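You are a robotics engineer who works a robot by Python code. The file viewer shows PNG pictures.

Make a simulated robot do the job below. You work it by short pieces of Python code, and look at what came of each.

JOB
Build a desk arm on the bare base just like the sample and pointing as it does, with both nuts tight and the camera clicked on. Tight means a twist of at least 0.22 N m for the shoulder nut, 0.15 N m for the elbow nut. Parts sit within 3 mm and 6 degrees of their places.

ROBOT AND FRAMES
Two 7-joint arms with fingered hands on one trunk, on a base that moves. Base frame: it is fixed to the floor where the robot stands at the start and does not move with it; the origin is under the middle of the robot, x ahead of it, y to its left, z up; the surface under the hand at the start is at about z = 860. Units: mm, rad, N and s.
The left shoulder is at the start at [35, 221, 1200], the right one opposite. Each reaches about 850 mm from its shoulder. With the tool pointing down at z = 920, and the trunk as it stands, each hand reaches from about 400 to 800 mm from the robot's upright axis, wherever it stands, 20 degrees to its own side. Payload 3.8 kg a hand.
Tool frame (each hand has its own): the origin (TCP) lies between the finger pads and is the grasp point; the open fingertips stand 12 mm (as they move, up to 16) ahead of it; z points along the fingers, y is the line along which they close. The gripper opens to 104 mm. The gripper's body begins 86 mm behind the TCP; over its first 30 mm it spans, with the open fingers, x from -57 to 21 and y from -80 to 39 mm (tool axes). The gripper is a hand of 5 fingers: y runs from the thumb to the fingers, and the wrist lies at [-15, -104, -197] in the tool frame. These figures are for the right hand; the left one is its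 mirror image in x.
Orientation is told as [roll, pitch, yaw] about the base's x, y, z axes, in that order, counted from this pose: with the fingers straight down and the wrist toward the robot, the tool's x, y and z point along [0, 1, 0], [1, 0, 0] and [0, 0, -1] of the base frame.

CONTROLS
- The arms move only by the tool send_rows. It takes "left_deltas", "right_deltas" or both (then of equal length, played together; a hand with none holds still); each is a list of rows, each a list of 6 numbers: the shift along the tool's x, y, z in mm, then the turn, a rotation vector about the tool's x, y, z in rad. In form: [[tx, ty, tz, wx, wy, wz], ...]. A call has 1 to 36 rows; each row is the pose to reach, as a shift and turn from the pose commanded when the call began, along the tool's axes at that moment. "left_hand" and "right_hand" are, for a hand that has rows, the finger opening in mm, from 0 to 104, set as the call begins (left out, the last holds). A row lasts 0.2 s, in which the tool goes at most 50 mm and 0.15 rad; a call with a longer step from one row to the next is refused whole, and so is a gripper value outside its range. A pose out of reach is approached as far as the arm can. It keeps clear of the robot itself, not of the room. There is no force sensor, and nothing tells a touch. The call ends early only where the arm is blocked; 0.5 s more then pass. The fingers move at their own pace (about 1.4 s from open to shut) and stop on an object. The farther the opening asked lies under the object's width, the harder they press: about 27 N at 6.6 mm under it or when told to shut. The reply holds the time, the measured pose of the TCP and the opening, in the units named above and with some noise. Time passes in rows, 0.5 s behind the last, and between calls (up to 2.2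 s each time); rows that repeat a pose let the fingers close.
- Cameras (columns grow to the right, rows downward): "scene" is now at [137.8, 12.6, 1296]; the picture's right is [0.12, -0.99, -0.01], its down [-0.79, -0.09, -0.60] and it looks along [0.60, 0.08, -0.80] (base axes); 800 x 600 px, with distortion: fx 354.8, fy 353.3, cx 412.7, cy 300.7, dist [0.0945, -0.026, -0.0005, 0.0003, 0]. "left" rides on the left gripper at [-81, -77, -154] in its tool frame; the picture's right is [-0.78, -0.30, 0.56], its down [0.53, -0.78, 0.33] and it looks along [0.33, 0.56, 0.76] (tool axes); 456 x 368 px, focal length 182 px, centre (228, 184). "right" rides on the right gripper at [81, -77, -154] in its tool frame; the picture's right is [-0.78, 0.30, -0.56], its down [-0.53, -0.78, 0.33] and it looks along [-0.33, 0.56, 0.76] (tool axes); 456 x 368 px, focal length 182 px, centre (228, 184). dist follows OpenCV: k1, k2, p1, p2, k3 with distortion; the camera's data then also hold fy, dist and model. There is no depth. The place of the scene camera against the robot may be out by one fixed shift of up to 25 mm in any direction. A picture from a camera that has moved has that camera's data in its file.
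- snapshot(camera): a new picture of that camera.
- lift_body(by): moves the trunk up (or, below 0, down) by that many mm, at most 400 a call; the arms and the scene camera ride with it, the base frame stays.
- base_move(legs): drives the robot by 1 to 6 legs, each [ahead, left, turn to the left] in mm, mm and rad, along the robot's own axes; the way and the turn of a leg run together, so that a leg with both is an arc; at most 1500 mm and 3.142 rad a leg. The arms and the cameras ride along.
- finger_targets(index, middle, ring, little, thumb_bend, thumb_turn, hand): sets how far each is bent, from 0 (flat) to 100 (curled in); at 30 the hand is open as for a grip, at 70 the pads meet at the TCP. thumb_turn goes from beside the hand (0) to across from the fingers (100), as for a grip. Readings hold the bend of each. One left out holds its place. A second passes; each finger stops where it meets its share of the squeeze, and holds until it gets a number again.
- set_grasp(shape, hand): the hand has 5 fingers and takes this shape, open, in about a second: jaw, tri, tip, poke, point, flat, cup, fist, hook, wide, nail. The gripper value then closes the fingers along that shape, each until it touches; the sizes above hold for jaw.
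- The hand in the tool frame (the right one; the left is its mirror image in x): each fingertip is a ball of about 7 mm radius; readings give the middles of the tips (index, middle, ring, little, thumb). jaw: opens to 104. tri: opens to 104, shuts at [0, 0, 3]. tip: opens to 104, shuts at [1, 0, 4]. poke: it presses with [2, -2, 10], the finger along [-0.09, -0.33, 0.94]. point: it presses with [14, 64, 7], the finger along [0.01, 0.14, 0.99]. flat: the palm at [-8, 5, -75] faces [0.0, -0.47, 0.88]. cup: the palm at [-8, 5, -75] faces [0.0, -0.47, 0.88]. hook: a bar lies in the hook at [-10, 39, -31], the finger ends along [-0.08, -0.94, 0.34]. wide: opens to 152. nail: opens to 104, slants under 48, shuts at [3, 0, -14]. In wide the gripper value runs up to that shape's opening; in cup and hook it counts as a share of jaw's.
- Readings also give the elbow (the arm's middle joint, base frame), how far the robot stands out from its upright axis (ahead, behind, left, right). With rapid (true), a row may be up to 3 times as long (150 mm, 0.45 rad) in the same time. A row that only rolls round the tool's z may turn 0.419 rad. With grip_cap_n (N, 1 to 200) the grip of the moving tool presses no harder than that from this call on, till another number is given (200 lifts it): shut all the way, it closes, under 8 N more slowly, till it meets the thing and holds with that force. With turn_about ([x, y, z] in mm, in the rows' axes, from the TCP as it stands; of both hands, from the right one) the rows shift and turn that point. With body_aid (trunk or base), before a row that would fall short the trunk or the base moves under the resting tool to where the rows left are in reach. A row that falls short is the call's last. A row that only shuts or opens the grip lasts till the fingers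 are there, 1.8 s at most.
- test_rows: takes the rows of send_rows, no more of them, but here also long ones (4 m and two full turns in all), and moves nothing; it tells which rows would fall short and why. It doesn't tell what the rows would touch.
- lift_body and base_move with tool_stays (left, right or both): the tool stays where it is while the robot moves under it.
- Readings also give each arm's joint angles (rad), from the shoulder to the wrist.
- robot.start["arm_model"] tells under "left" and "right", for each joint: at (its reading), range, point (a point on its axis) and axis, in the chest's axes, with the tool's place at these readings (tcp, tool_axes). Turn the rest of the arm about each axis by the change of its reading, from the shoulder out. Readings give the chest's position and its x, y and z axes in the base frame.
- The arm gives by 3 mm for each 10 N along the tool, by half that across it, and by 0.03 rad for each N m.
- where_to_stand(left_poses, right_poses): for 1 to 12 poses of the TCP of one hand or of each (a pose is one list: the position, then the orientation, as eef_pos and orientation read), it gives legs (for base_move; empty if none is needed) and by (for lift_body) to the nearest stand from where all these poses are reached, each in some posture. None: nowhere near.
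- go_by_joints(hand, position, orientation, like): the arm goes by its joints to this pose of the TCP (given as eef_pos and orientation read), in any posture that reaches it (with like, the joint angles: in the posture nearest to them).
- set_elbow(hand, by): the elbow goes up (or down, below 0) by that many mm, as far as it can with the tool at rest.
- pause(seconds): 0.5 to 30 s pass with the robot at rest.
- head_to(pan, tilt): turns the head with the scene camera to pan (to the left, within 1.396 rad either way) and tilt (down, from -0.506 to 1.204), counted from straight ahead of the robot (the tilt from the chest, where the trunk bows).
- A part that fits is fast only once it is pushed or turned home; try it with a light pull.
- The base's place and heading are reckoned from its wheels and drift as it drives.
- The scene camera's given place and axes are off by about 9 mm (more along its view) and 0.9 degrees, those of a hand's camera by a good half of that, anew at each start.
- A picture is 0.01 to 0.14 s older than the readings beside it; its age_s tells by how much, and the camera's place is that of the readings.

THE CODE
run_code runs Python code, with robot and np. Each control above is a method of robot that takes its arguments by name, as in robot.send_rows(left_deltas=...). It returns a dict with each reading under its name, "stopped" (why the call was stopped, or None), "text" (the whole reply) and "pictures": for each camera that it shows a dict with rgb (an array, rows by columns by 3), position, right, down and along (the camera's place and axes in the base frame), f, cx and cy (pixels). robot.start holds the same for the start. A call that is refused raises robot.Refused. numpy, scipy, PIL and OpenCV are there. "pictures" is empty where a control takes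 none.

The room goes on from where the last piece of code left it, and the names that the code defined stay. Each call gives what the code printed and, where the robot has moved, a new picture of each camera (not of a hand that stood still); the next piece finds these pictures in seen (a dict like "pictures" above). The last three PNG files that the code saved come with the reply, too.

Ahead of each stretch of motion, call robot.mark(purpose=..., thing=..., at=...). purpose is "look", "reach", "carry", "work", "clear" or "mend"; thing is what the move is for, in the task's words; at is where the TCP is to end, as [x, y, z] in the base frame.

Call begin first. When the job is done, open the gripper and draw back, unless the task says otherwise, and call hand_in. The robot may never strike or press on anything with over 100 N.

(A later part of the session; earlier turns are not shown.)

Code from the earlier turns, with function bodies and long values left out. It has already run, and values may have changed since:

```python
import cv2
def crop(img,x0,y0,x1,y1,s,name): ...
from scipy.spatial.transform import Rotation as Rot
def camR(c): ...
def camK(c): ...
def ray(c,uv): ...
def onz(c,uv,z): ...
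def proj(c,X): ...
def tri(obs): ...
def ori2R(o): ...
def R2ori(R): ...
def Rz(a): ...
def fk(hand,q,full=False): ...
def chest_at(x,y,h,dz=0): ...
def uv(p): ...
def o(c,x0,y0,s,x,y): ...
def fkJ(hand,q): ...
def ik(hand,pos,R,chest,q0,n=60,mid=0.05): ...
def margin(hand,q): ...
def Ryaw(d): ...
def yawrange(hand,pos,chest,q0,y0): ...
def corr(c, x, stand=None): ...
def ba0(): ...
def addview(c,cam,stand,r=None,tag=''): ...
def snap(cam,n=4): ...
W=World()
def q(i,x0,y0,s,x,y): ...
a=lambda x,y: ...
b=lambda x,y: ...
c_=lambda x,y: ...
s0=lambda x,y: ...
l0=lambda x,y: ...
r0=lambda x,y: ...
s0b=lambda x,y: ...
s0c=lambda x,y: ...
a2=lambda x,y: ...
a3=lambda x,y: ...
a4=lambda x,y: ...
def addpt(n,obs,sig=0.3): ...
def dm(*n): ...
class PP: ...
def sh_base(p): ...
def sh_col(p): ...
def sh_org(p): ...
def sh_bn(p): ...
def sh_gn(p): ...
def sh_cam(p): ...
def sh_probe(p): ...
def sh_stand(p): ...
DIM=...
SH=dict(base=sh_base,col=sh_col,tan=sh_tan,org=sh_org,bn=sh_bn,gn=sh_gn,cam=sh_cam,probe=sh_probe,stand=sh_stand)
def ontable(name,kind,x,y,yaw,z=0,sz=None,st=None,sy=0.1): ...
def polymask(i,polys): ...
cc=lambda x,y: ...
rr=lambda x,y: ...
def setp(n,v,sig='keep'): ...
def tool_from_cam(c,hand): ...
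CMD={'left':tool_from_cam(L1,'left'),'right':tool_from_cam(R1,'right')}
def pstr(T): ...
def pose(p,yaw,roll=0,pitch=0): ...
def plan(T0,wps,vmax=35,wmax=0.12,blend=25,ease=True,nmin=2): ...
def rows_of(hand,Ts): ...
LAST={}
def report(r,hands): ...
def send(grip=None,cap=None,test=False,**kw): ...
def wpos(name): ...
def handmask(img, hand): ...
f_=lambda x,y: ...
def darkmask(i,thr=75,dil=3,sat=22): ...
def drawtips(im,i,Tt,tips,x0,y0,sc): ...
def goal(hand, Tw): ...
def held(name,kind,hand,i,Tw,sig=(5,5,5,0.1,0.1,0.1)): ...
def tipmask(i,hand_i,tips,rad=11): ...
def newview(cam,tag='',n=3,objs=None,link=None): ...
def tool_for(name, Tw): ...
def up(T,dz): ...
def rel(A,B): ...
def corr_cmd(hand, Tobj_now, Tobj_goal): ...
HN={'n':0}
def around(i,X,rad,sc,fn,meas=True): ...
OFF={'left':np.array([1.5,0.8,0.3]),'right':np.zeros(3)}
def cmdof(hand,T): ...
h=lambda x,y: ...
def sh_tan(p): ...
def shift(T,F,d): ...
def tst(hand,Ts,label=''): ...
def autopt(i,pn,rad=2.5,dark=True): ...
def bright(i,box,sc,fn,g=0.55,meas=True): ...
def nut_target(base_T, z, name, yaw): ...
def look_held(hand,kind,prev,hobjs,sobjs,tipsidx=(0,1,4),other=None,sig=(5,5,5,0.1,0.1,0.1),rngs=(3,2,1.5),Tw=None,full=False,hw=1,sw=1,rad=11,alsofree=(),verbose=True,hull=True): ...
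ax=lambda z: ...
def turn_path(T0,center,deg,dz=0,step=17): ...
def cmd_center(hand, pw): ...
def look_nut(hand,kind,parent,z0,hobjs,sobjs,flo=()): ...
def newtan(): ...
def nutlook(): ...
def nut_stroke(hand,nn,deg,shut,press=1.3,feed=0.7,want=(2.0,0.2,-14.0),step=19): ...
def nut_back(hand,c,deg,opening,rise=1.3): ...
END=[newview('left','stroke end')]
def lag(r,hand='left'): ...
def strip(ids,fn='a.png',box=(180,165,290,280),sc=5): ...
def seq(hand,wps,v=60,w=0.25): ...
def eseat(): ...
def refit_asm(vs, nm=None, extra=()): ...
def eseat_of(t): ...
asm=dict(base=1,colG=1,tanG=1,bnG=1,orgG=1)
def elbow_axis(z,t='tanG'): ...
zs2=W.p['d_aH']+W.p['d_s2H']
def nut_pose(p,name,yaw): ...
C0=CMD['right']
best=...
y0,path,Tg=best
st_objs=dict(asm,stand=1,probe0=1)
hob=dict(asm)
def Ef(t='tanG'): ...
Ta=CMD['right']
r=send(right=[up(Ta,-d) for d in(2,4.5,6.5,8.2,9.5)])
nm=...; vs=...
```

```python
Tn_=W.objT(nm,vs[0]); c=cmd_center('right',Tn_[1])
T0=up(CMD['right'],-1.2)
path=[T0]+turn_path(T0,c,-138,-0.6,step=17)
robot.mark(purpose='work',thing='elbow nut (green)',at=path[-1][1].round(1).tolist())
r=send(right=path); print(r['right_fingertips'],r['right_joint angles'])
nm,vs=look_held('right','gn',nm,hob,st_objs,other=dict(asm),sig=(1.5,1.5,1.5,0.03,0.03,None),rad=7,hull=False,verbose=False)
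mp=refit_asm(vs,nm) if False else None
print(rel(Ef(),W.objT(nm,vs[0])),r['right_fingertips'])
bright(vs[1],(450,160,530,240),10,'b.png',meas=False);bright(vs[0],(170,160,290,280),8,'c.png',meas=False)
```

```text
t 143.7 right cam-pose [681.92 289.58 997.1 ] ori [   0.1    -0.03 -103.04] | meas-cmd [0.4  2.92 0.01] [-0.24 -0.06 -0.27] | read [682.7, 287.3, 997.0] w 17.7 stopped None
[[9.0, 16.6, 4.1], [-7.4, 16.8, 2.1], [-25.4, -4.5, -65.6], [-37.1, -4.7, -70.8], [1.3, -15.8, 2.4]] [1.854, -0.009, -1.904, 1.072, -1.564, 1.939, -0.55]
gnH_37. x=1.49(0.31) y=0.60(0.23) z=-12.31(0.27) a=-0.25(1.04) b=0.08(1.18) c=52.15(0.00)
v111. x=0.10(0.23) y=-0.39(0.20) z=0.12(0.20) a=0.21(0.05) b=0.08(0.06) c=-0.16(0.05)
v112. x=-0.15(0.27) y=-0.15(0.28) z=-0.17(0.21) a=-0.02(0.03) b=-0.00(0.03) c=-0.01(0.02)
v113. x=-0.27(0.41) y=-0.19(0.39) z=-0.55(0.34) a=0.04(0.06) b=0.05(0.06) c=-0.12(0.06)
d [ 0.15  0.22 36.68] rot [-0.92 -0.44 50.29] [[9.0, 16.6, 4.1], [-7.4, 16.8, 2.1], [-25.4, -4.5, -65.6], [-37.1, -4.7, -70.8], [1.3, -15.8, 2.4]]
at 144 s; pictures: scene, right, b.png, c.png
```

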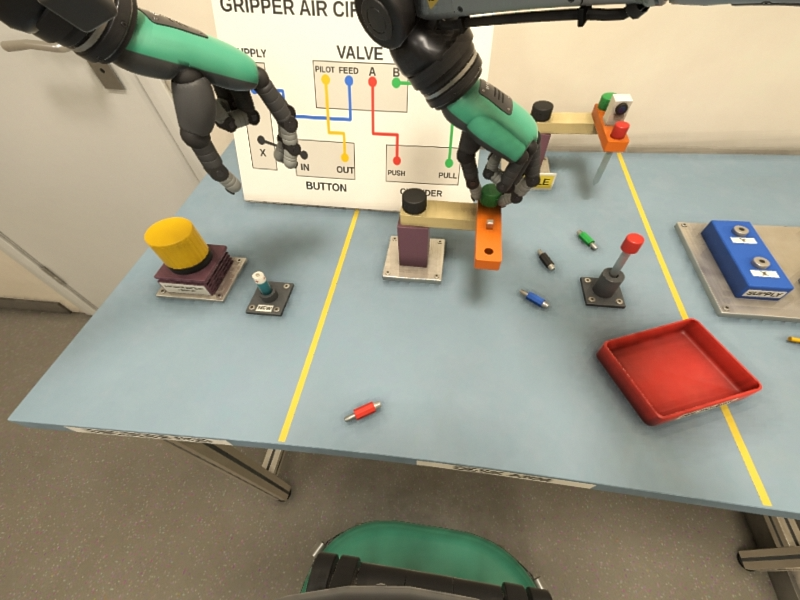

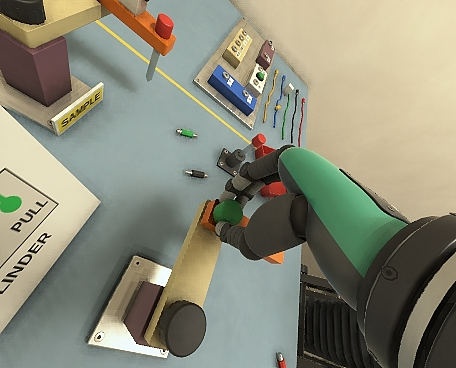

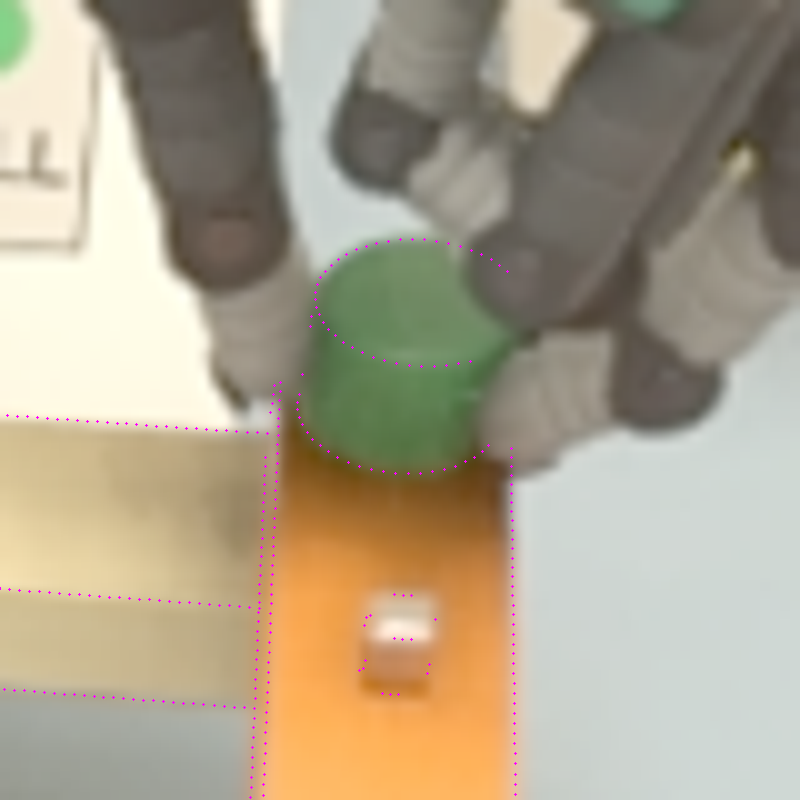

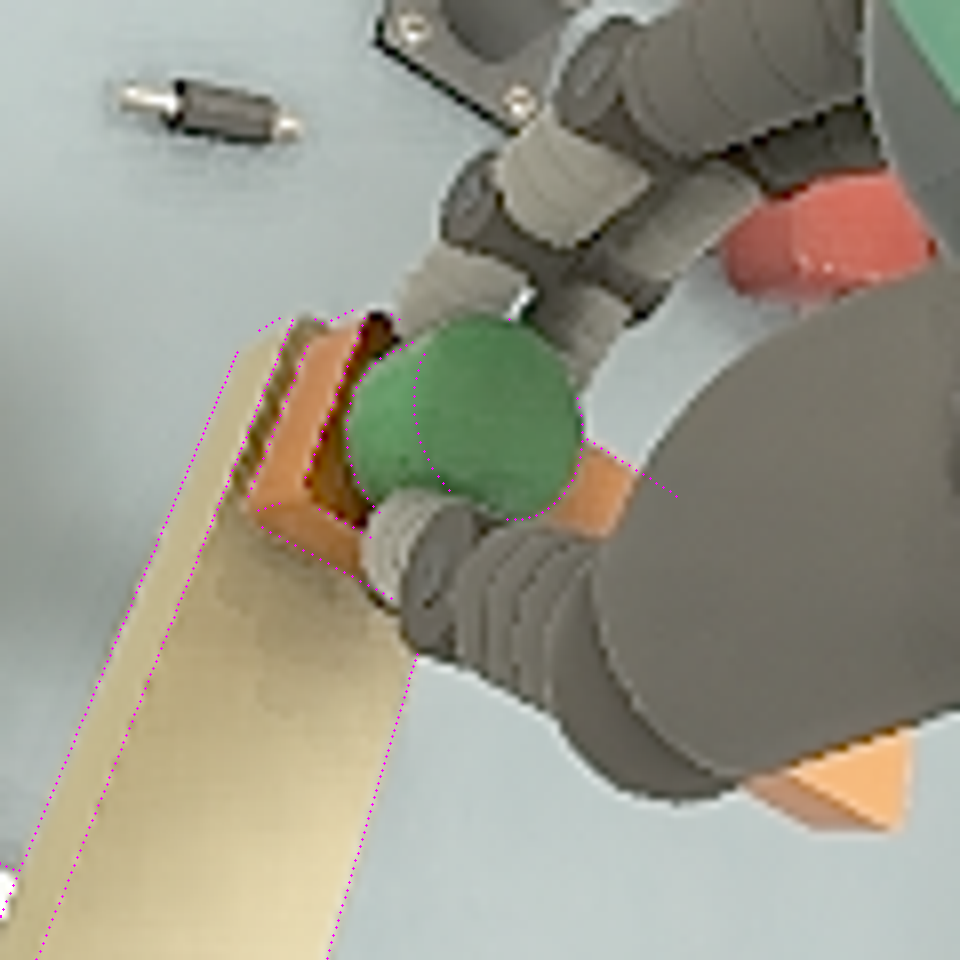

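```python
pn=W.objT(nm,vs[0])[1]; pk,yk=wpos('cam0'); print(pk,yk)
OFF['left']=np.array([2.0,1.0,1.0])
def lpose(p,yaw,want=(1.5,0,-14.0)): R=Ryaw(yaw); return (R,p-R@W.RDT@np.array(want))
for y0 in(75,65,55):
    Tl=cmdof('left',lpose(pn,y0))
    pL=plan(CMD['left'],[pose([670,400,1060],0.5*y0),up(Tl,35),Tl],vmax=36,wmax=0.14,blend=20)
    tst('left',pL+turn_path(Tl,Tl[1],-195,0,step=22),'%d n=%d'%(y0,len(pL)))
Tn=up(CMD['right'],0.8)
K=pose([pk[0],pk[1],935],yk+90)
pR=plan(Tn,[up(Tn,45),pose([600,100,1050],-70),pose([470,-220,1010],-32),K],vmax=42,wmax=0.14,blend=35)
tst('right',pR+[up(K,-25),up(K,-48)],str(len(pR)))
```

```text
[ 415.56 -309.03  861.23] -114.75636673907569
75 n=18 left hand would fall short: row 10, 11, 12, 13, 14, 15, 16, 17, 18, 19, 20, 21, 22, 23, 24, 25, 26, 27, 28 (row 10: the arm would meet the other arm; short by 15.0 mm and 0.14 rad; the last pose is in reach with the trunk moved by 50.0 mm; with body_aid the robot looks for a place from which the rows are in reach)
65 n=17 left hand would fall short: row 9, 10, 11, 12, 13, 14, 15, 16, 17, 18, 19, 20, 21, 22, 23, 24, 25, 26, 27 (row 9: the arm would meet the other arm; short by 4.0 mm and 0.035 rad; the last pose is in reach with the trunk moved by -50.0 mm; with body_aid the robot looks for a place from which the rows are in reach)
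55 n=15 left hand would fall short: row 8, 9, 10, 11, 12, 13, 14, 15, 16, 17, 18, 19, 20, 21, 22, 23, 24, 25 (row 8: the arm would meet the other arm; short by 4.0 mm and 0.035 rad; the last pose is in reach with the trunk moved by -50.0 mm; with body_aid the robot looks for a place from which the rows are in reach)
19 right hand would fall short: row 17, 18, 19, 20, 21 (row 17: joint 7 at its end (1 is at the shoulder); short by 19.0 mm and 0.017 rad; another posture of the arm reaches the last pose; with body_aid the robot looks for a place from which the rows are in reach)
at 144 s; pictures: scene
```

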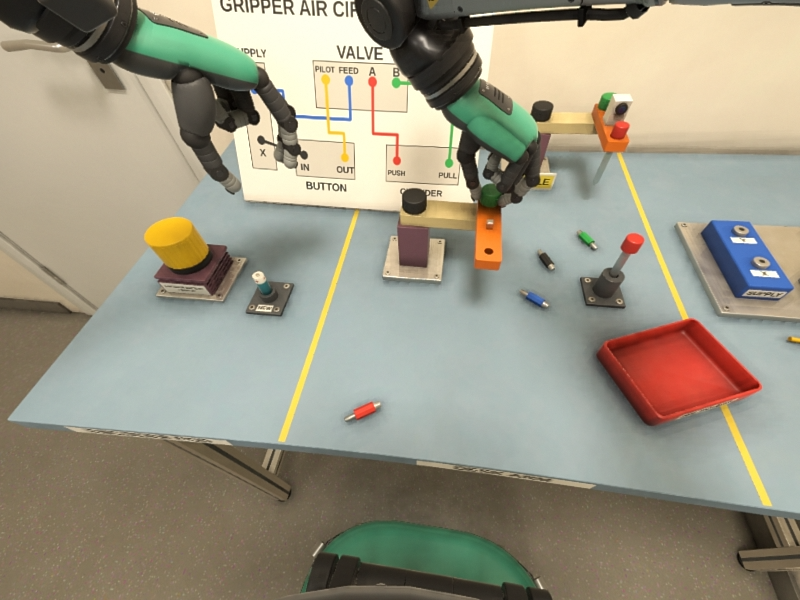

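```python
CH=(np.array(r['chest position']),Rot.from_matrix(np.array(r['chest axes']).T).as_matrix())
def ikfree(hand,T,q0,n=80):
    cp,cR=CH; pl=cR.T@(T[1]-cp); Rl_=cR.T@T[0]; q=np.array(q0,float)
    for it in range(n):
        X,A,J,ps=fkJ(hand,q); e=np.r_[pl-X,300*cv2.Rodrigues(Rl_@A.T)[0].ravel()]; en=np.linalg.norm(e)
        if en<0.1: break
        if en>80: e*=80/en
        q=q+J.T@np.linalg.solve(J@J.T+np.eye(6)*50,e)
    return q,en,cR@ps[3]+cp
def sweep(hand,T,q0):
    q,e,el=ikfree(hand,T,q0); out=[]
    for sg in(1,-1):
        qq=q.copy(); prev=None
        for k in range(22):
            J=fkJ(hand,qq)[2]; nvec=np.linalg.svd(J)[2][-1]
            if prev is None: nvec*=sg*np.sign(nvec[2] or 1)
            elif nvec@prev<0: nvec=-nvec
            prev=nvec; qq,e,el=ikfree(hand,T,qq+0.22*nvec,10); out.append((sg*(k+1),qq.copy(),el))
    for k,qq,el in sorted(out,key=lambda x:x[0])[::2]: print(k,qq,el.round(0),'margin %.2f'%margin(hand,qq).min())
Kg=pose([pk[0],pk[1],889],yk+90)
sweep('right',Kg,[1.302, 2.14, -1.691, 2.176, -1.963, 0.513, -2.669])
```

```text
-22 [ 4.28  2.85 -1.63  1.38 -3.55  1.55 -4.51] [ 372.   45. 1067.] margin -1.51
-20 [ 4.05  2.81 -1.81  1.38 -3.29  1.6  -4.32] [ 335.   44. 1023.] margin -1.32
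-18 [ 3.83  2.74 -1.97  1.38 -3.02  1.6  -4.12] [288.  36. 993.] margin -1.12
-16 [ 3.61  2.64 -2.12  1.38 -2.75  1.55 -3.93] [235.  22. 979.] margin -0.93
-14 [ 3.4   2.51 -2.26  1.38 -2.49  1.45 -3.75] [179.   3. 984.] margin -0.75
-12 [ 3.17  2.35 -2.37  1.38 -2.24  1.3  -3.6 ] [ 129.  -19. 1007.] margin -0.60
-10 [ 2.93  2.18 -2.44  1.38 -2.01  1.13 -3.49] [  91.  -40. 1048.] margin -0.48
-8 [ 2.66  2.02 -2.44  1.38 -1.79  0.95 -3.41] [  70.  -58. 1096.] margin -0.41
-6 [ 2.34  1.89 -2.34  1.38 -1.59  0.79 -3.39] [  66.  -70. 1139.] margin -0.39
-4 [ 2.    1.81 -2.15  1.38 -1.45  0.69 -3.4 ] [  69.  -76. 1169.] margin -0.40
-2 [ 1.66  1.78 -1.91  1.38 -1.33  0.61 -3.42] [  74.  -79. 1190.] margin -0.42
1 [ 1.16  1.76 -1.52  1.38 -1.17  0.53 -3.47] [  84.  -81. 1213.] margin -0.47
3 [ 0.83  1.77 -1.27  1.38 -1.04  0.48 -3.53] [  91.  -82. 1228.] margin -0.52
5 [ 0.51  1.8  -1.04  1.38 -0.88  0.42 -3.61] [ 102.  -83. 1244.] margin -0.61
7 [ 0.24  1.85 -0.87  1.38 -0.64  0.37 -3.76] [ 116.  -82. 1261.] margin -0.76
9 [ 0.03  1.91 -0.77  1.38 -0.34  0.33 -3.96] [ 133.  -81. 1276.] margin -0.96
11 [-0.13  1.98 -0.72  1.38 -0.02  0.32 -4.2 ] [ 151.  -78. 1289.] margin -1.20
13 [-0.26  2.04 -0.69  1.38  0.32  0.33 -4.44] [ 170.  -74. 1300.] margin -1.44
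15 [-0.4   2.12 -0.69  1.38  0.65  0.37 -4.67] [ 194.  -69. 1309.] margin -1.67
17 [-0.54  2.22 -0.71  1.38  0.99  0.46 -4.87] [ 226.  -60. 1316.] margin -1.87
19 [-0.72  2.35 -0.77  1.38  1.31  0.6  -5.  ] [ 268.  -46. 1315.] margin -2.00
21 [-0.93  2.49 -0.87  1.38  1.59  0.79 -5.03] [ 317.  -27. 1298.] margin -2.03
at 144 s; pictures: none, as the robot has not moved
```

```python
ASM={'col':'colG','tan':'tanG','org':'orgG','bn':'bnG'}
def new_asm(orgfree=True):
    HN['n']+=1; k=HN['n']; n={x:'%sA%d'%(x,k) for x in ASM}
    W.addobj(n['col'],SH['col'],DIM['col'],W.v6('colG'),[0.2,0.2,0.2,0.006,0.006,0.015],'base')
    W.addobj(n['tan'],SH['tan'],DIM['tan'],W.v6('tanG'),[None]*6,n['col'])
    W.addobj(n['bn'],SH['bn'],DIM['bn'],W.v6('bnG'),[None]*6,n['col'])
    W.addobj(n['org'],SH['org'],DIM['org'],W.v6(ASM['org']),[0.2,0.2,0.6,0.02,0.01,0.03],n['tan'])
    ASM.update(n); return {'base':1,**{v:1 for v in n.values()}},[n['col']+'.',n['org']+'.']
GZ=[36.7]
def gnlook():
    ob,flo=new_asm()
    nn,vs=look_nut('right','gn',ASM['tan'],GZ[-1]-0.3,ob,dict(ob,stand=1,probe0=1),flo=flo)
    GZ.append(W.p[nn+'.z']); return nn,vs
nut_back('right',c,138,38,rise=2.2)
nn,vs=gnlook()
bright(vs[1],(450,160,530,280),9,'b.png',meas=False);bright(vs[0],(170,160,290,280),8,'c.png',meas=False)
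```

```text
t 145.2 right cam-pose [682.25 287.84 995.59] ori [   0.08    0.29 -102.75] | meas-cmd [ 0.74  1.18 -1.49] [ 0.08 -0.12  0.02] | read [683.4, 288.0, 995.5] w 39.1 stopped None
Traceback (most recent call last):
  File "code83", line 15, in <module>
    nut_back('right',c,138,38,rise=2.2)
    ~~~~~~~~^^^^^^^^^^^^^^^^^^^^^^^^^^^
  File "code51", line 13, in nut_back
    r=send(**{hand:turn_path(up(T0,rise),c,deg,0,step=21)})
  File "code14", line 46, in send
    r=robot.send_rows(**args)
Refused: row 1 steps farther than a row can; nothing moved
at 145 s; pictures: scene, right
```

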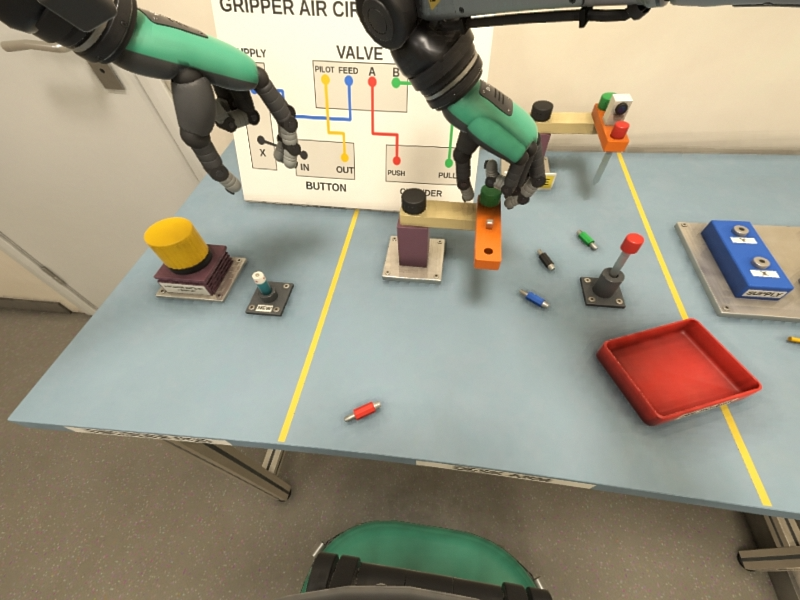

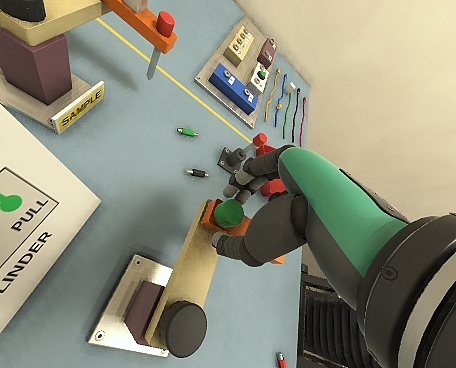

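```python
def nut_back(hand,c,deg,opening,rise=1.3,opened=False):
    T0=CMD[hand]
    if not opened: r=send(**{hand:[T0]},grip={hand:opening})
    r=send(**{hand:turn_path(up(T0,min(rise,1.2)),c,deg,rise-min(rise,1.2),step=21)})
nut_back('right',c,138,38,rise=2.2,opened=True)
nn,vs=gnlook()
bright(vs[1],(450,160,530,280),9,'b.png',meas=False);bright(vs[0],(170,160,290,280),8,'c.png',meas=False)
```

```text
t 147.3 right cam-pose [680.78 286.93 999.76] ori [-0.29  0.04 35.29] | meas-cmd [1.21 2.41 0.47] [-0.14 -0.28  0.07] | read [681.7, 284.0, 997.4] w 39.1 stopped None
gnP_39. x=99.93(0.17) y=0.18(0.25) z=36.99(0.32) a=-0.10(0.45) b=-0.28(0.49) c=0.00(0.00)
colA38. x=0.11(0.17) y=0.15(0.14) z=10.49(0.15) a=0.13(0.09) b=0.19(0.10) c=-0.12(0.12)
orgA38. x=100.06(0.14) y=0.13(0.17) z=19.24(0.44) a=1.38(0.31) b=-0.36(0.46) c=-90.04(0.13)
nut in hand d [  3.05   0.37 -13.03] rot [   0.75    0.14 -136.3 ]
at 147 s; pictures: scene, right, b.png, c.png
```

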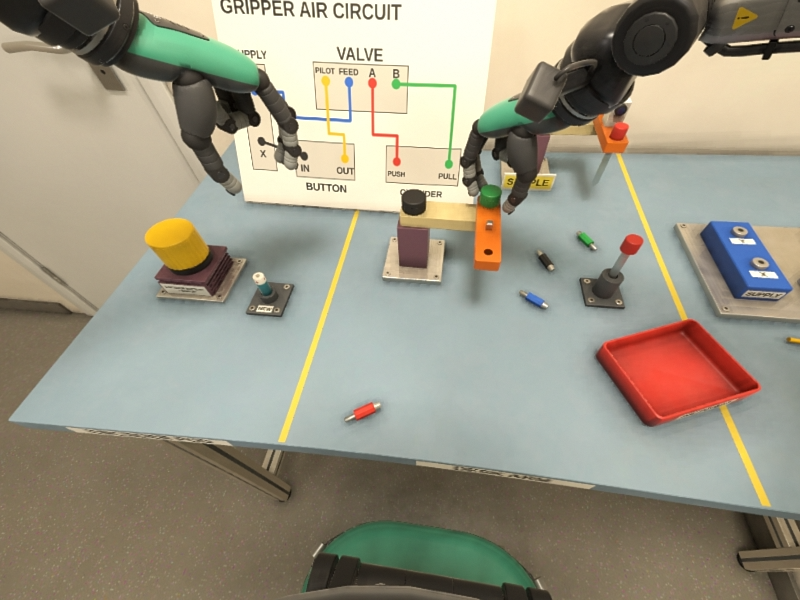

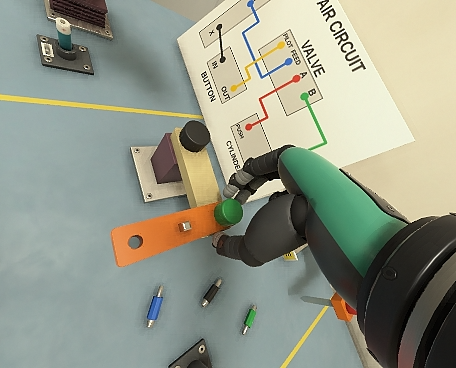

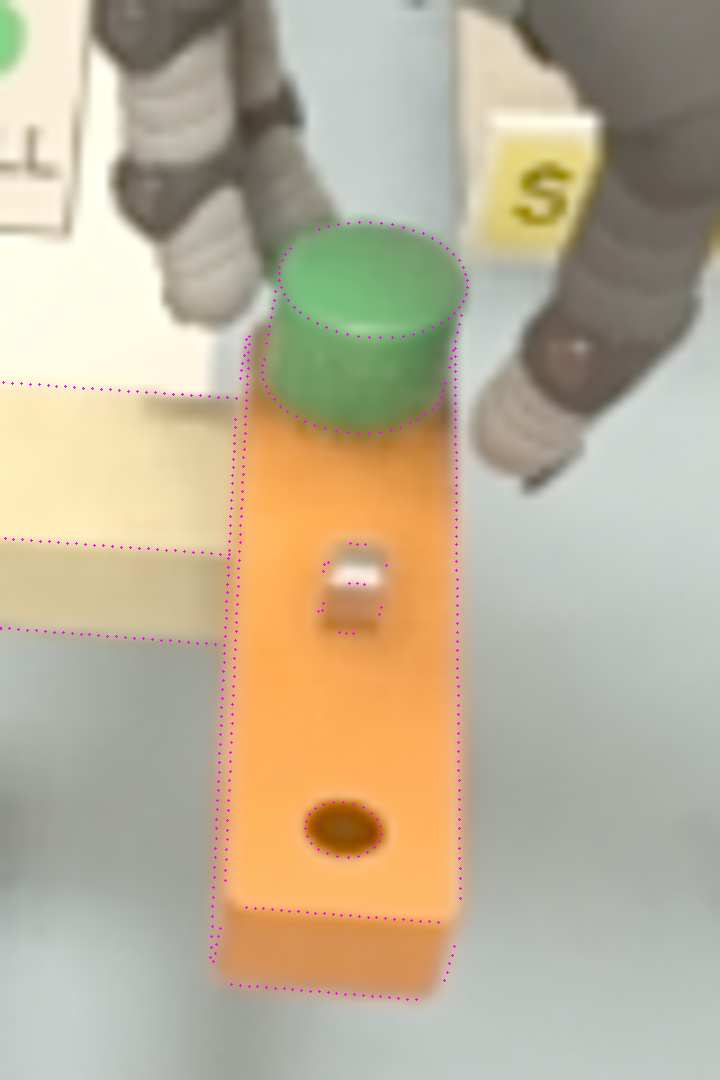

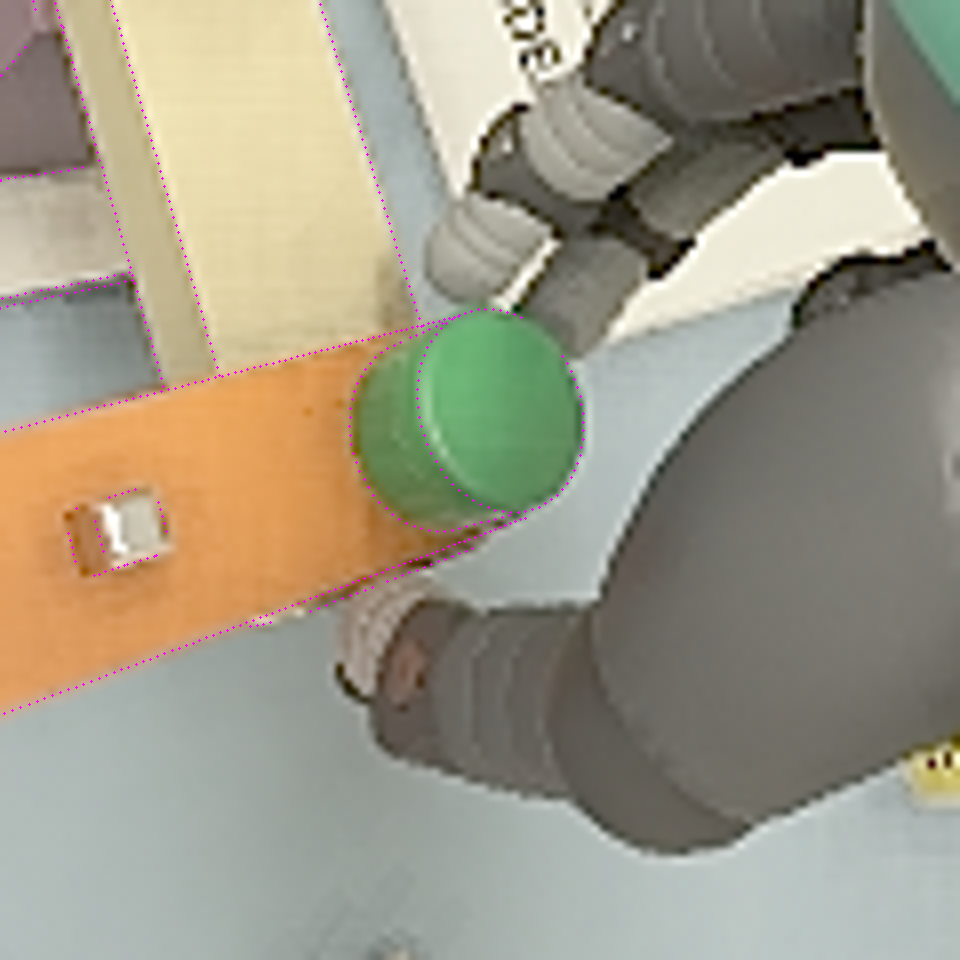

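```python
for k in range(2):
    c=nut_stroke('right',nn,138,10,want=(1.8,0.2,-13.6),press=0.8,feed=0.4)
    END.append(newview('right','stroke end'))
    if lag(LAST['r'],'right')>0.45: break
    nut_back('right',c,138,37,rise=0.9)
    nn,vs=gnlook()
print(GZ)
```

```text
t 149.3 right cam-pose [681.14 286.84 998.76] ori [-0.06  0.02 35.18] | meas-cmd [ 0.65  1.46 -1.09] [ 0.06 -0.17 -0.05] | read [682.6, 286.0, 998.9] w 19.6 stopped None
[[9.0, 17.0, 4.0], [-9.1, 17.1, 3.4], [-25.0, -4.7, -64.7], [-37.1, -6.4, -70.3], [0.6, -15.8, 1.7]]
t 151.5 right cam-pose [683.33 289.88 999.45] ori [   0.03    0.   -102.97] | meas-cmd [1.22 1.62 0.8 ] [-0.2 -0.  -0.2] | read [684.7, 289.7, 997.3] w 18.7 stopped None
[[8.6, 16.2, 3.7], [-9.1, 17.1, 3.4], [-25.0, -4.7, -64.7], [-36.7, -6.2, -71.2], [0.6, -15.8, 1.7]] [1.864, -0.016, -1.92, 1.063, -1.546, 1.93, -0.557]
t 153.0 right cam-pose [683.61 289.07 998.31] ori [   0.17    0.19 -102.66] | meas-cmd [ 1.5   0.81 -0.35] [-0.05 -0.18  0.11] | read [684.0, 289.0, 999.5] w 37.8 stopped None
t 155.0 right cam-pose [681.4  286.76 998.98] ori [-0.23  0.48 35.49] | meas-cmd [ 0.91  1.39 -0.58] [-0.34  0.11  0.27] | read [681.5, 286.2, 998.8] w 37.8 stopped None
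gnP_41. x=99.87(0.16) y=0.09(0.25) z=36.68(0.32) a=-0.12(0.46) b=-0.38(0.49) c=0.00(0.00)
colA40. x=0.12(0.17) y=0.11(0.14) z=10.38(0.15) a=-0.10(0.09) b=0.20(0.10) c=0.48(0.13)
orgA40. x=100.03(0.14) y=0.10(0.17) z=19.08(0.44) a=1.25(0.31) b=-0.40(0.47) c=-90.03(0.13)
nut in hand d [  2.1   -0.39 -13.03] rot [   0.69   -0.23 -135.97]
t 156.6 right cam-pose [681.66 286.14 999.07] ori [-0.11  0.36 35.2 ] | meas-cmd [ 0.58  1.07 -1.06] [-0.18  0.09 -0.03] | read [681.8, 285.7, 998.9] w 18.2 stopped None
[[10.3, 16.5, 4.3], [-8.1, 16.8, 2.4], [-25.6, -8.0, -63.0], [-36.1, -7.4, -67.0], [-1.0, -15.9, 2.9]]
t 158.8 right cam-pose [682.18 288.61 998.5 ] ori [   0.01    0.29 -102.83] | meas-cmd [-0.4   0.75 -0.43] [ 0.09 -0.04 -0.06] | read [682.9, 289.0, 997.2] w 17.7 stopped None
[[10.3, 16.5, 4.3], [-8.6, 16.0, 3.6], [-24.5, -4.0, -66.2], [-36.9, -4.7, -71.5], [0.0, -16.0, 1.4]] [1.876, -0.016, -1.946, 1.072, -1.518, 1.909, -0.555]
t 160.4 right cam-pose [682.47 288.3  998.91] ori [  -0.03    0.25 -102.82] | meas-cmd [-0.11  0.44 -0.02] [ 0.06  0.   -0.04] | read [683.7, 287.2, 998.4] w 38.5 stopped None
t 162.7 right cam-pose [ 681.1   285.85 1000.52] ori [ 0.05  0.08 35.1 ] | meas-cmd [0.02 0.78 0.69] [ 0.12 -0.06 -0.13] | read [680.7, 285.2, 1000.1] w 37.2 stopped None
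gnP_43. x=99.83(0.17) y=0.11(0.25) z=36.35(0.32) a=-0.19(0.45) b=-0.39(0.50) c=0.00(0.00)
colA42. x=0.17(0.17) y=0.12(0.14) z=10.37(0.15) a=0.09(0.09) b=0.27(0.10) c=0.14(0.12)
orgA42. x=100.07(0.14) y=0.09(0.17) z=18.97(0.44) a=1.24(0.31) b=-0.38(0.46) c=-89.97(0.13)
nut in hand d [  2.47  -0.61 -15.22] rot [   0.26   -0.19 -135.96]
[36.7, np.float64(36.99021718615531), np.float64(36.6784930865695), np.float64(36.346709740218834)]
at 163 s; pictures: scene
```

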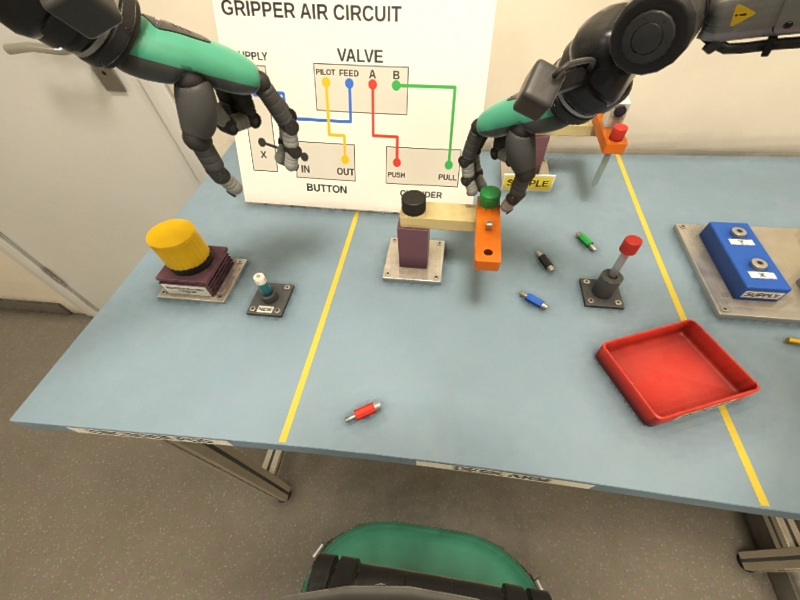

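```python
for k in range(3):
    c=nut_stroke('right',nn,138,10,want=(1.8,0.2,-13.8),press=0.5,feed=0.4)
    END.append(newview('right','stroke end'))
    if lag(LAST['r'],'right')>0.4: print('lag!'); break
    nut_back('right',c,138,37,rise=0.6)
    nn,vs=gnlook()
print(np.array(GZ)); W.show('sgn.','sorg.','sbn.','stan.','scol.','scam.','sprobe.')
```

```text
t 164.0 right cam-pose [684.1  285.92 998.82] ori [-0.11 -0.05 35.27] | meas-cmd [2.01 1.12 0.42] [ 0.06 -0.25  0.05] | read [683.8, 286.4, 999.3] w 16.0 stopped None
[[7.8, 15.9, 3.7], [-8.9, 15.0, 3.9], [-26.1, -7.9, -59.5], [-36.0, -8.4, -65.9], [-0.3, -17.4, 3.2]]
t 166.5 right cam-pose [683.02 288.17 998.  ] ori [   0.23   -0.24 -102.75] | meas-cmd [-0.56  0.38  0.49] [-0.47 -0.14  0.03] | read [684.3, 286.8, 998.6] w 14.8 stopped None
[[10.1, 15.5, 4.5], [-7.8, 14.0, 4.0], [-26.7, -4.8, -65.8], [-37.8, -6.1, -70.2], [-1.0, -18.1, 3.3]] [1.894, -0.023, -1.963, 1.072, -1.506, 1.908, -0.559]
t 168.2 right cam-pose [683.5  287.42 999.79] ori [  -0.15    0.09 -102.68] | meas-cmd [-0.07 -0.37  2.28] [-0.07  0.15  0.1 ] | read [682.8, 288.3, 997.7] w 36.9 stopped None
t 170.2 right cam-pose [682.24 286.   997.96] ori [-0.27  0.17 35.2 ] | meas-cmd [ 0.15  1.2  -0.15] [-0.2  -0.17 -0.02] | read [683.5, 284.0, 997.0] w 36.9 stopped None
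gnP_45. x=99.87(0.17) y=0.09(0.25) z=36.00(0.32) a=-0.14(0.46) b=-0.34(0.49) c=0.00(0.00)
colA44. x=0.15(0.17) y=0.16(0.14) z=10.42(0.15) a=-0.08(0.09) b=0.15(0.10) c=0.50(0.13)
orgA44. x=100.08(0.14) y=0.11(0.17) z=18.92(0.44) a=1.13(0.31) b=-0.33(0.47) c=-90.05(0.13)
nut in hand d [  1.65   0.98 -13.09] rot [   0.41   -0.02 -135.65]
t 171.5 right cam-pose [681.83 286.16 999.1 ] ori [-0.08  0.08 34.94] | meas-cmd [0.31 0.8  0.29] [ 0.01 -0.13 -0.28] | read [682.0, 285.1, 998.2] w 17.3 stopped None
[[9.4, 17.1, 5.3], [-9.1, 14.6, 3.3], [-25.2, -6.9, -60.2], [-34.9, -8.4, -66.6], [-0.6, -16.8, 2.7]]
t 173.8 right cam-pose [681.44 288.33 997.71] ori [   0.32   -0.19 -102.98] | meas-cmd [-1.69  0.08 -0.21] [-0.45 -0.24 -0.21] | read [682.3, 288.1, 998.0] w 15.3 stopped None
[[9.2, 16.1, 3.8], [-8.8, 13.6, 2.9], [-25.1, -3.8, -66.5], [-36.1, -6.7, -71.3], [-0.6, -16.8, 2.7]] [1.897, -0.028, -1.979, 1.068, -1.489, 1.895, -0.553]
t 175.5 right cam-pose [683.12 289.18 998.89] ori [   0.12    0.33 -102.91] | meas-cmd [-0.01  0.93  0.97] [ 0.1  -0.16 -0.14] | read [685.4, 288.3, 997.1] w 38.3 stopped None
t 177.5 right cam-pose [680.71 286.3  999.45] ori [-0.17  0.06 35.21] | meas-cmd [-0.81  0.94  0.94] [-0.05 -0.19 -0.02] | read [681.9, 285.1, 997.7] w 38.3 stopped None
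gnP_47. x=99.89(0.16) y=0.05(0.25) z=35.67(0.32) a=-0.11(0.46) b=-0.32(0.49) c=0.00(0.00)
colA46. x=0.12(0.17) y=0.19(0.14) z=10.43(0.15) a=-0.06(0.09) b=0.20(0.10) c=0.48(0.13)
orgA46. x=100.06(0.14) y=0.15(0.17) z=18.96(0.44) a=1.16(0.31) b=-0.33(0.47) c=-90.02(0.13)
nut in hand d [  2.42  -0.17 -14.58] rot [   0.24   -0.05 -135.62]
t 178.8 right cam-pose [681.83 285.62 997.49] ori [-0.05  0.06 34.93] | meas-cmd [-0.41  0.2  -0.24] [ 0.04 -0.13 -0.29] | read [682.0, 286.0, 998.0] w 18.5 stopped None
[[8.2, 16.4, 3.2], [-9.0, 15.8, 4.3], [-24.6, -7.7, -59.5], [-36.4, -8.1, -65.6], [-0.1, -15.8, 1.5]]
t 181.0 right cam-pose [685.23 289.72 996.55] ori [  -0.19   -0.21 -102.76] | meas-cmd [ 1.37  1.34 -0.28] [-0.35  0.26  0.01] | read [684.8, 288.8, 996.9] w 17.5 stopped None
[[7.5, 16.6, 2.9], [-8.3, 16.2, 3.8], [-25.0, -4.5, -64.9], [-37.1, -6.1, -69.9], [-1.0, -15.8, 2.3]] [1.885, -0.033, -1.963, 1.049, -1.506, 1.908, -0.571]
t 182.5 right cam-pose [684.73 289.03 996.91] ori [  -0.37    0.16 -102.6 ] | meas-cmd [0.88 0.64 0.08] [0.05 0.36 0.17] | read [684.8, 289.1, 996.6] w 38.1 stopped None
t 185.2 right cam-pose [683.95 285.01 997.88] ori [ 0.03  0.06 35.3 ] | meas-cmd [ 1.71 -0.4   0.44] [ 0.11 -0.08  0.08] | read [682.9, 285.1, 996.0] w 37.8 stopped None
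gnP_49. x=99.94(0.17) y=0.18(0.25) z=35.31(0.32) a=-0.08(0.47) b=-0.24(0.50) c=0.00(0.00)
colA48. x=0.18(0.17) y=0.10(0.14) z=10.42(0.15) a=-0.06(0.09) b=0.27(0.10) c=0.87(0.13)
orgA48. x=100.07(0.14) y=-0.01(0.17) z=18.87(0.43) a=0.92(0.30) b=-0.40(0.47) c=-89.97(0.13)
nut in hand d [  1.8    0.27 -12.13] rot [   0.31   -0.42 -135.41]
[36.7  36.99 36.68 36.35 36.   35.67 35.31]
sgn. x=0.00(0.00) y=0.00(0.00) z=16.37(0.00) a=0.00(0.00) b=0.00(0.00) c=0.00(0.00)
sorg. x=100.00(0.00) y=0.00(0.00) z=18.28(0.00) a=0.00(0.00) b=0.00(0.00) c=-90.24(0.00)
sbn. x=0.00(0.00) y=0.00(0.00) z=18.44(0.00) a=0.00(0.00) b=0.00(0.00) c=0.00(0.00)
stan. x=0.00(0.00) y=0.00(0.00) z=79.90(0.00) a=0.00(0.00) b=0.00(0.00) c=-89.87(0.00)
scol. x=0.00(0.00) y=0.00(0.00) z=10.03(0.00) a=0.00(0.00) b=0.00(0.00) c=-0.01(0.00)
scam. x=46.87(0.00) y=0.00(0.00) z=16.72(0.00) a=0.00(0.00) b=0.00(0.00) c=1.19(0.00)
sprobe. x=88.21(0.00) y=0.00(0.00) z=16.07(0.00) a=0.00(0.00) b=0.00(0.00) c=0.00(0.00)
at 185 s; pictures: scene, right
```

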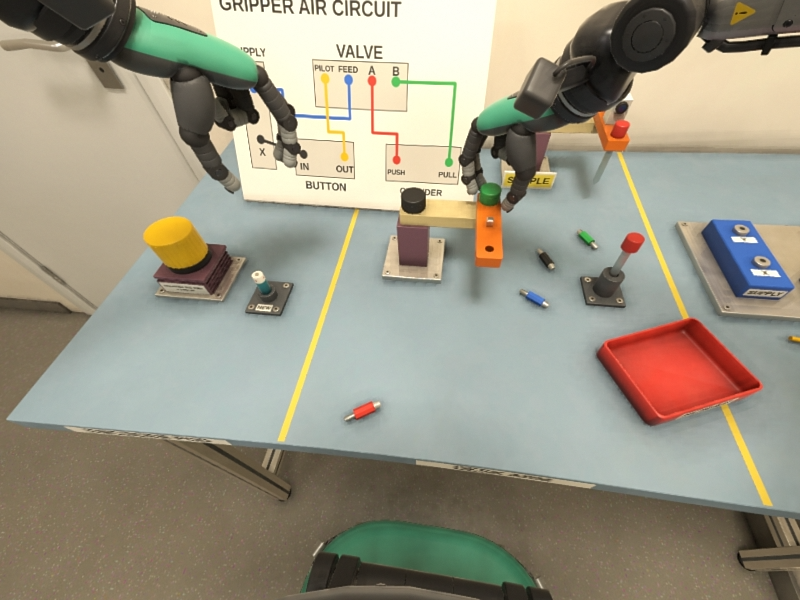

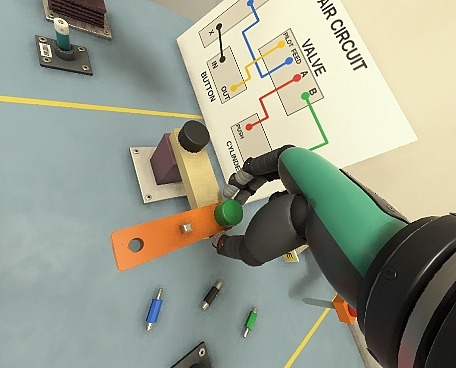

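```python
def steps(hand,c,degs,lim=0.42):
    for d in degs:
        r=LAST['r']
        if lag(r,hand)>lim or abs(r[hand+'_fingertips'][4][0])>3.2: print('torque rising'); return False
        r=send(**{hand:turn_path(CMD[hand],c,-d,-0.003*d,step=14)}); print(r[hand+'_fingertips'][4],r[hand+'_fingertips'][:2]); END.append(newview(hand,'stroke'))
    r=LAST['r']; return not (lag(r,hand)>lim or abs(r[hand+'_fingertips'][4][0])>3.2)
c=nut_stroke('right',nn,70,10,want=(1.8,0.2,-13.8),press=0.3,feed=0.2); END.append(newview('right','stroke'))
free=steps('right',c,[34,34])
if free:
    nut_back('right',c,138,37,rise=0.5); nn,vs=gnlook()
strip(END[-3:],box=(195,180,265,250),sc=8)
```

```text
t 187.1 right cam-pose [683.88 285.72 997.44] ori [ 0.1  -0.21 35.16] | meas-cmd [ 1.68  0.26 -1.67] [ 0.32 -0.26 -0.06] | read [683.3, 285.9, 997.7] w 16.3 stopped None
[[9.2, 15.9, 3.5], [-8.4, 15.0, 4.1], [-25.2, -5.7, -64.0], [-36.2, -5.8, -68.3], [0.2, -16.7, 2.4]]
t 188.5 right cam-pose [682.4  287.49 999.11] ori [  0.23  -0.32 -35.06] | meas-cmd [0.49 0.   0.5 ] [-0.1  -0.56 -0.29] | read [682.7, 287.4, 997.4] w 16.3 stopped None
[[9.2, 15.9, 3.5], [-9.3, 13.6, 3.9], [-25.8, -4.7, -65.9], [-36.5, -5.5, -69.8], [-0.8, -16.7, 1.8]] [2.054, 0.344, -2.021, 1.737, -1.901, 1.351, -1.278]
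t 189.7 right cam-pose [682.93 289.   999.39] ori [ -0.19   0.13 -68.67] | meas-cmd [0.31 0.75 0.89] [-0.12  0.15  0.1 ] | read [683.6, 287.5, 996.9] w 16.3 stopped None
[-0.8, -16.7, 1.8] [[7.7, 16.3, 3.5], [-9.3, 13.6, 3.9]]
t 190.8 right cam-pose [682.54 289.92 997.92] ori [  -0.14   -0.01 -102.6 ] | meas-cmd [-1.11  1.44 -0.48] [-0.17  0.17  0.18] | read [685.4, 288.9, 998.0] w 15.9 stopped None
[-0.8, -16.7, 1.8] [[8.6, 15.7, 4.7], [-9.3, 13.6, 3.9]]
t 192.3 right cam-pose [ 684.23  290.17 1000.09] ori [  -0.09    0.24 -102.6 ] | meas-cmd [0.58 1.69 1.69] [0.07 0.06 0.17] | read [684.4, 290.6, 998.9] w 38.6 stopped None
t 195.0 right cam-pose [684.33 285.84 996.67] ori [ 0.1   0.07 35.3 ] | meas-cmd [ 2.12  0.37 -2.23] [ 0.16 -0.04  0.07] | read [683.6, 284.6, 997.2] w 38.1 stopped None
gnP_51. x=99.91(0.17) y=0.10(0.25) z=34.80(0.31) a=-0.14(0.46) b=-0.31(0.50) c=0.00(0.00)
colA50. x=0.21(0.17) y=0.14(0.14) z=10.32(0.15) a=-0.06(0.09) b=0.30(0.10) c=1.03(0.13)
orgA50. x=100.05(0.14) y=-0.06(0.17) z=18.76(0.43) a=0.30(0.30) b=-0.45(0.46) c=-90.00(0.13)
nut in hand d [  1.98   0.24 -13.29] rot [   0.17   -0.36 -135.23]
at 195 s; pictures: scene, a.png
```

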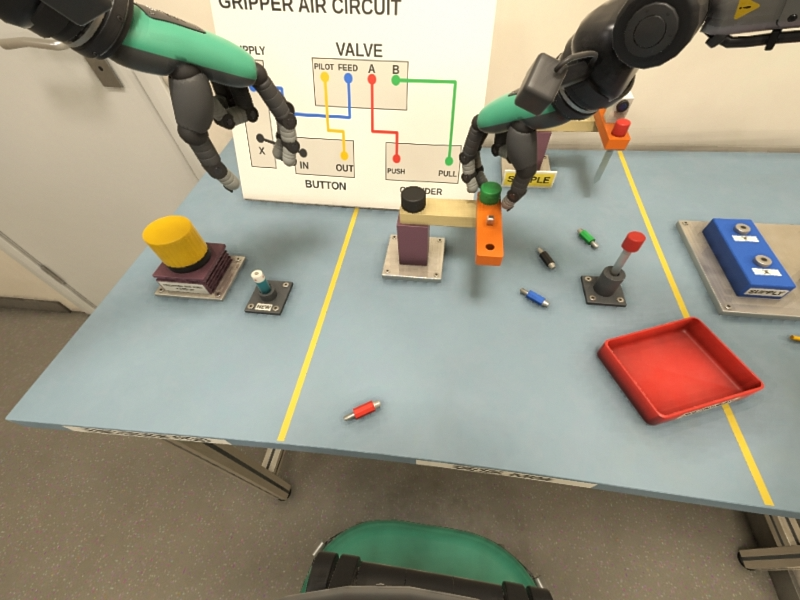

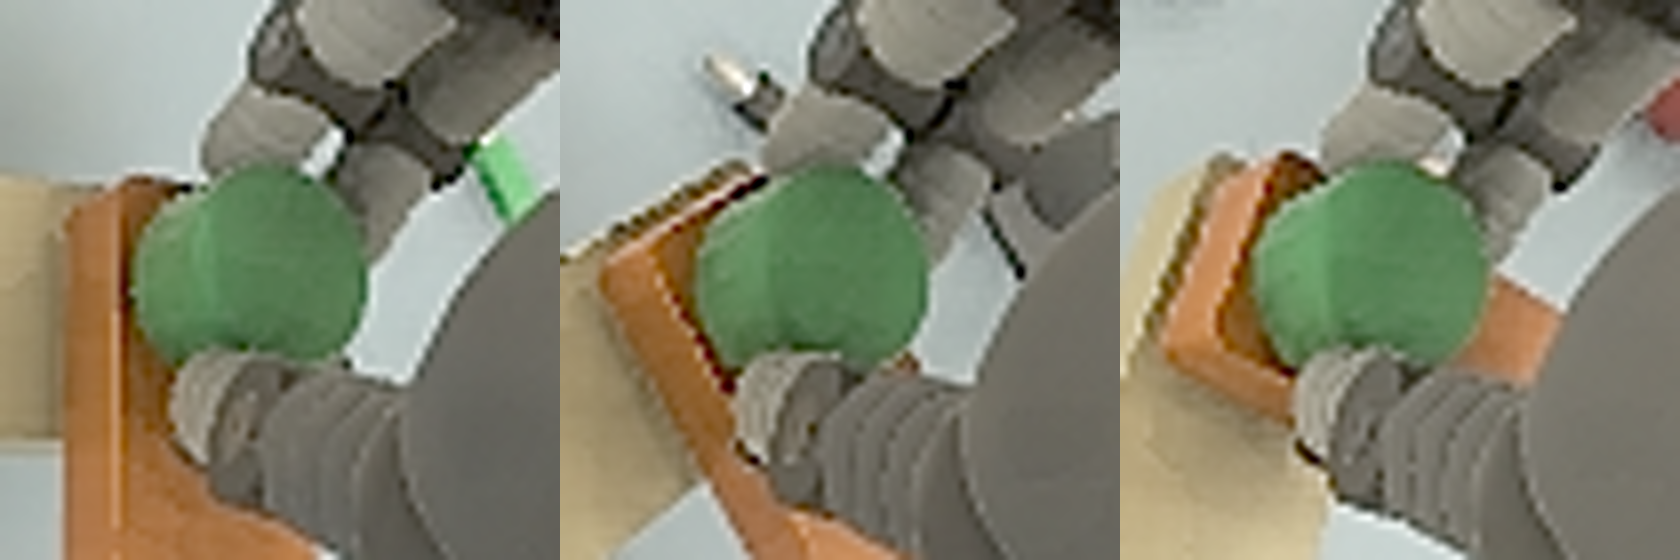

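```python
c=nut_stroke('right',nn,24,10,want=(1.8,0.2,-13.8),press=0.2,feed=0.05,step=14); END.append(newview('right','stroke'))
free=steps('right',c,[22,22,22,22,22],lim=0.36); print(free)
strip(END[-3:],box=(195,180,265,250),sc=8)
```

```text
t 196.9 right cam-pose [684.77 286.51 996.92] ori [ 0.08 -0.03 35.32] | meas-cmd [ 2.44  0.91 -2.49] [ 0.21 -0.12  0.1 ] | read [682.9, 286.3, 996.1] w 17.4 stopped None
[[8.4, 16.2, 3.8], [-8.8, 14.6, 3.5], [-24.3, -5.9, -64.9], [-37.4, -5.8, -69.8], [-0.2, -17.7, 2.2]]
t 198.2 right cam-pose [682.12 287.62 997.62] ori [-0.   -0.01 11.62] | meas-cmd [ 0.17  1.38 -1.54] [ 0.05 -0.2   0.4 ] | read [683.2, 286.5, 996.7] w 16.4 stopped None
[[10.6, 15.0, 4.3], [-8.7, 15.4, 2.7], [-24.5, -4.1, -66.1], [-36.2, -5.9, -71.6], [-0.2, -17.7, 2.2]] [2.044, 0.602, -2.023, 1.838, -1.881, 0.85, -2.122]
torque rising
False
at 198 s; pictures: scene, right, a.png
```

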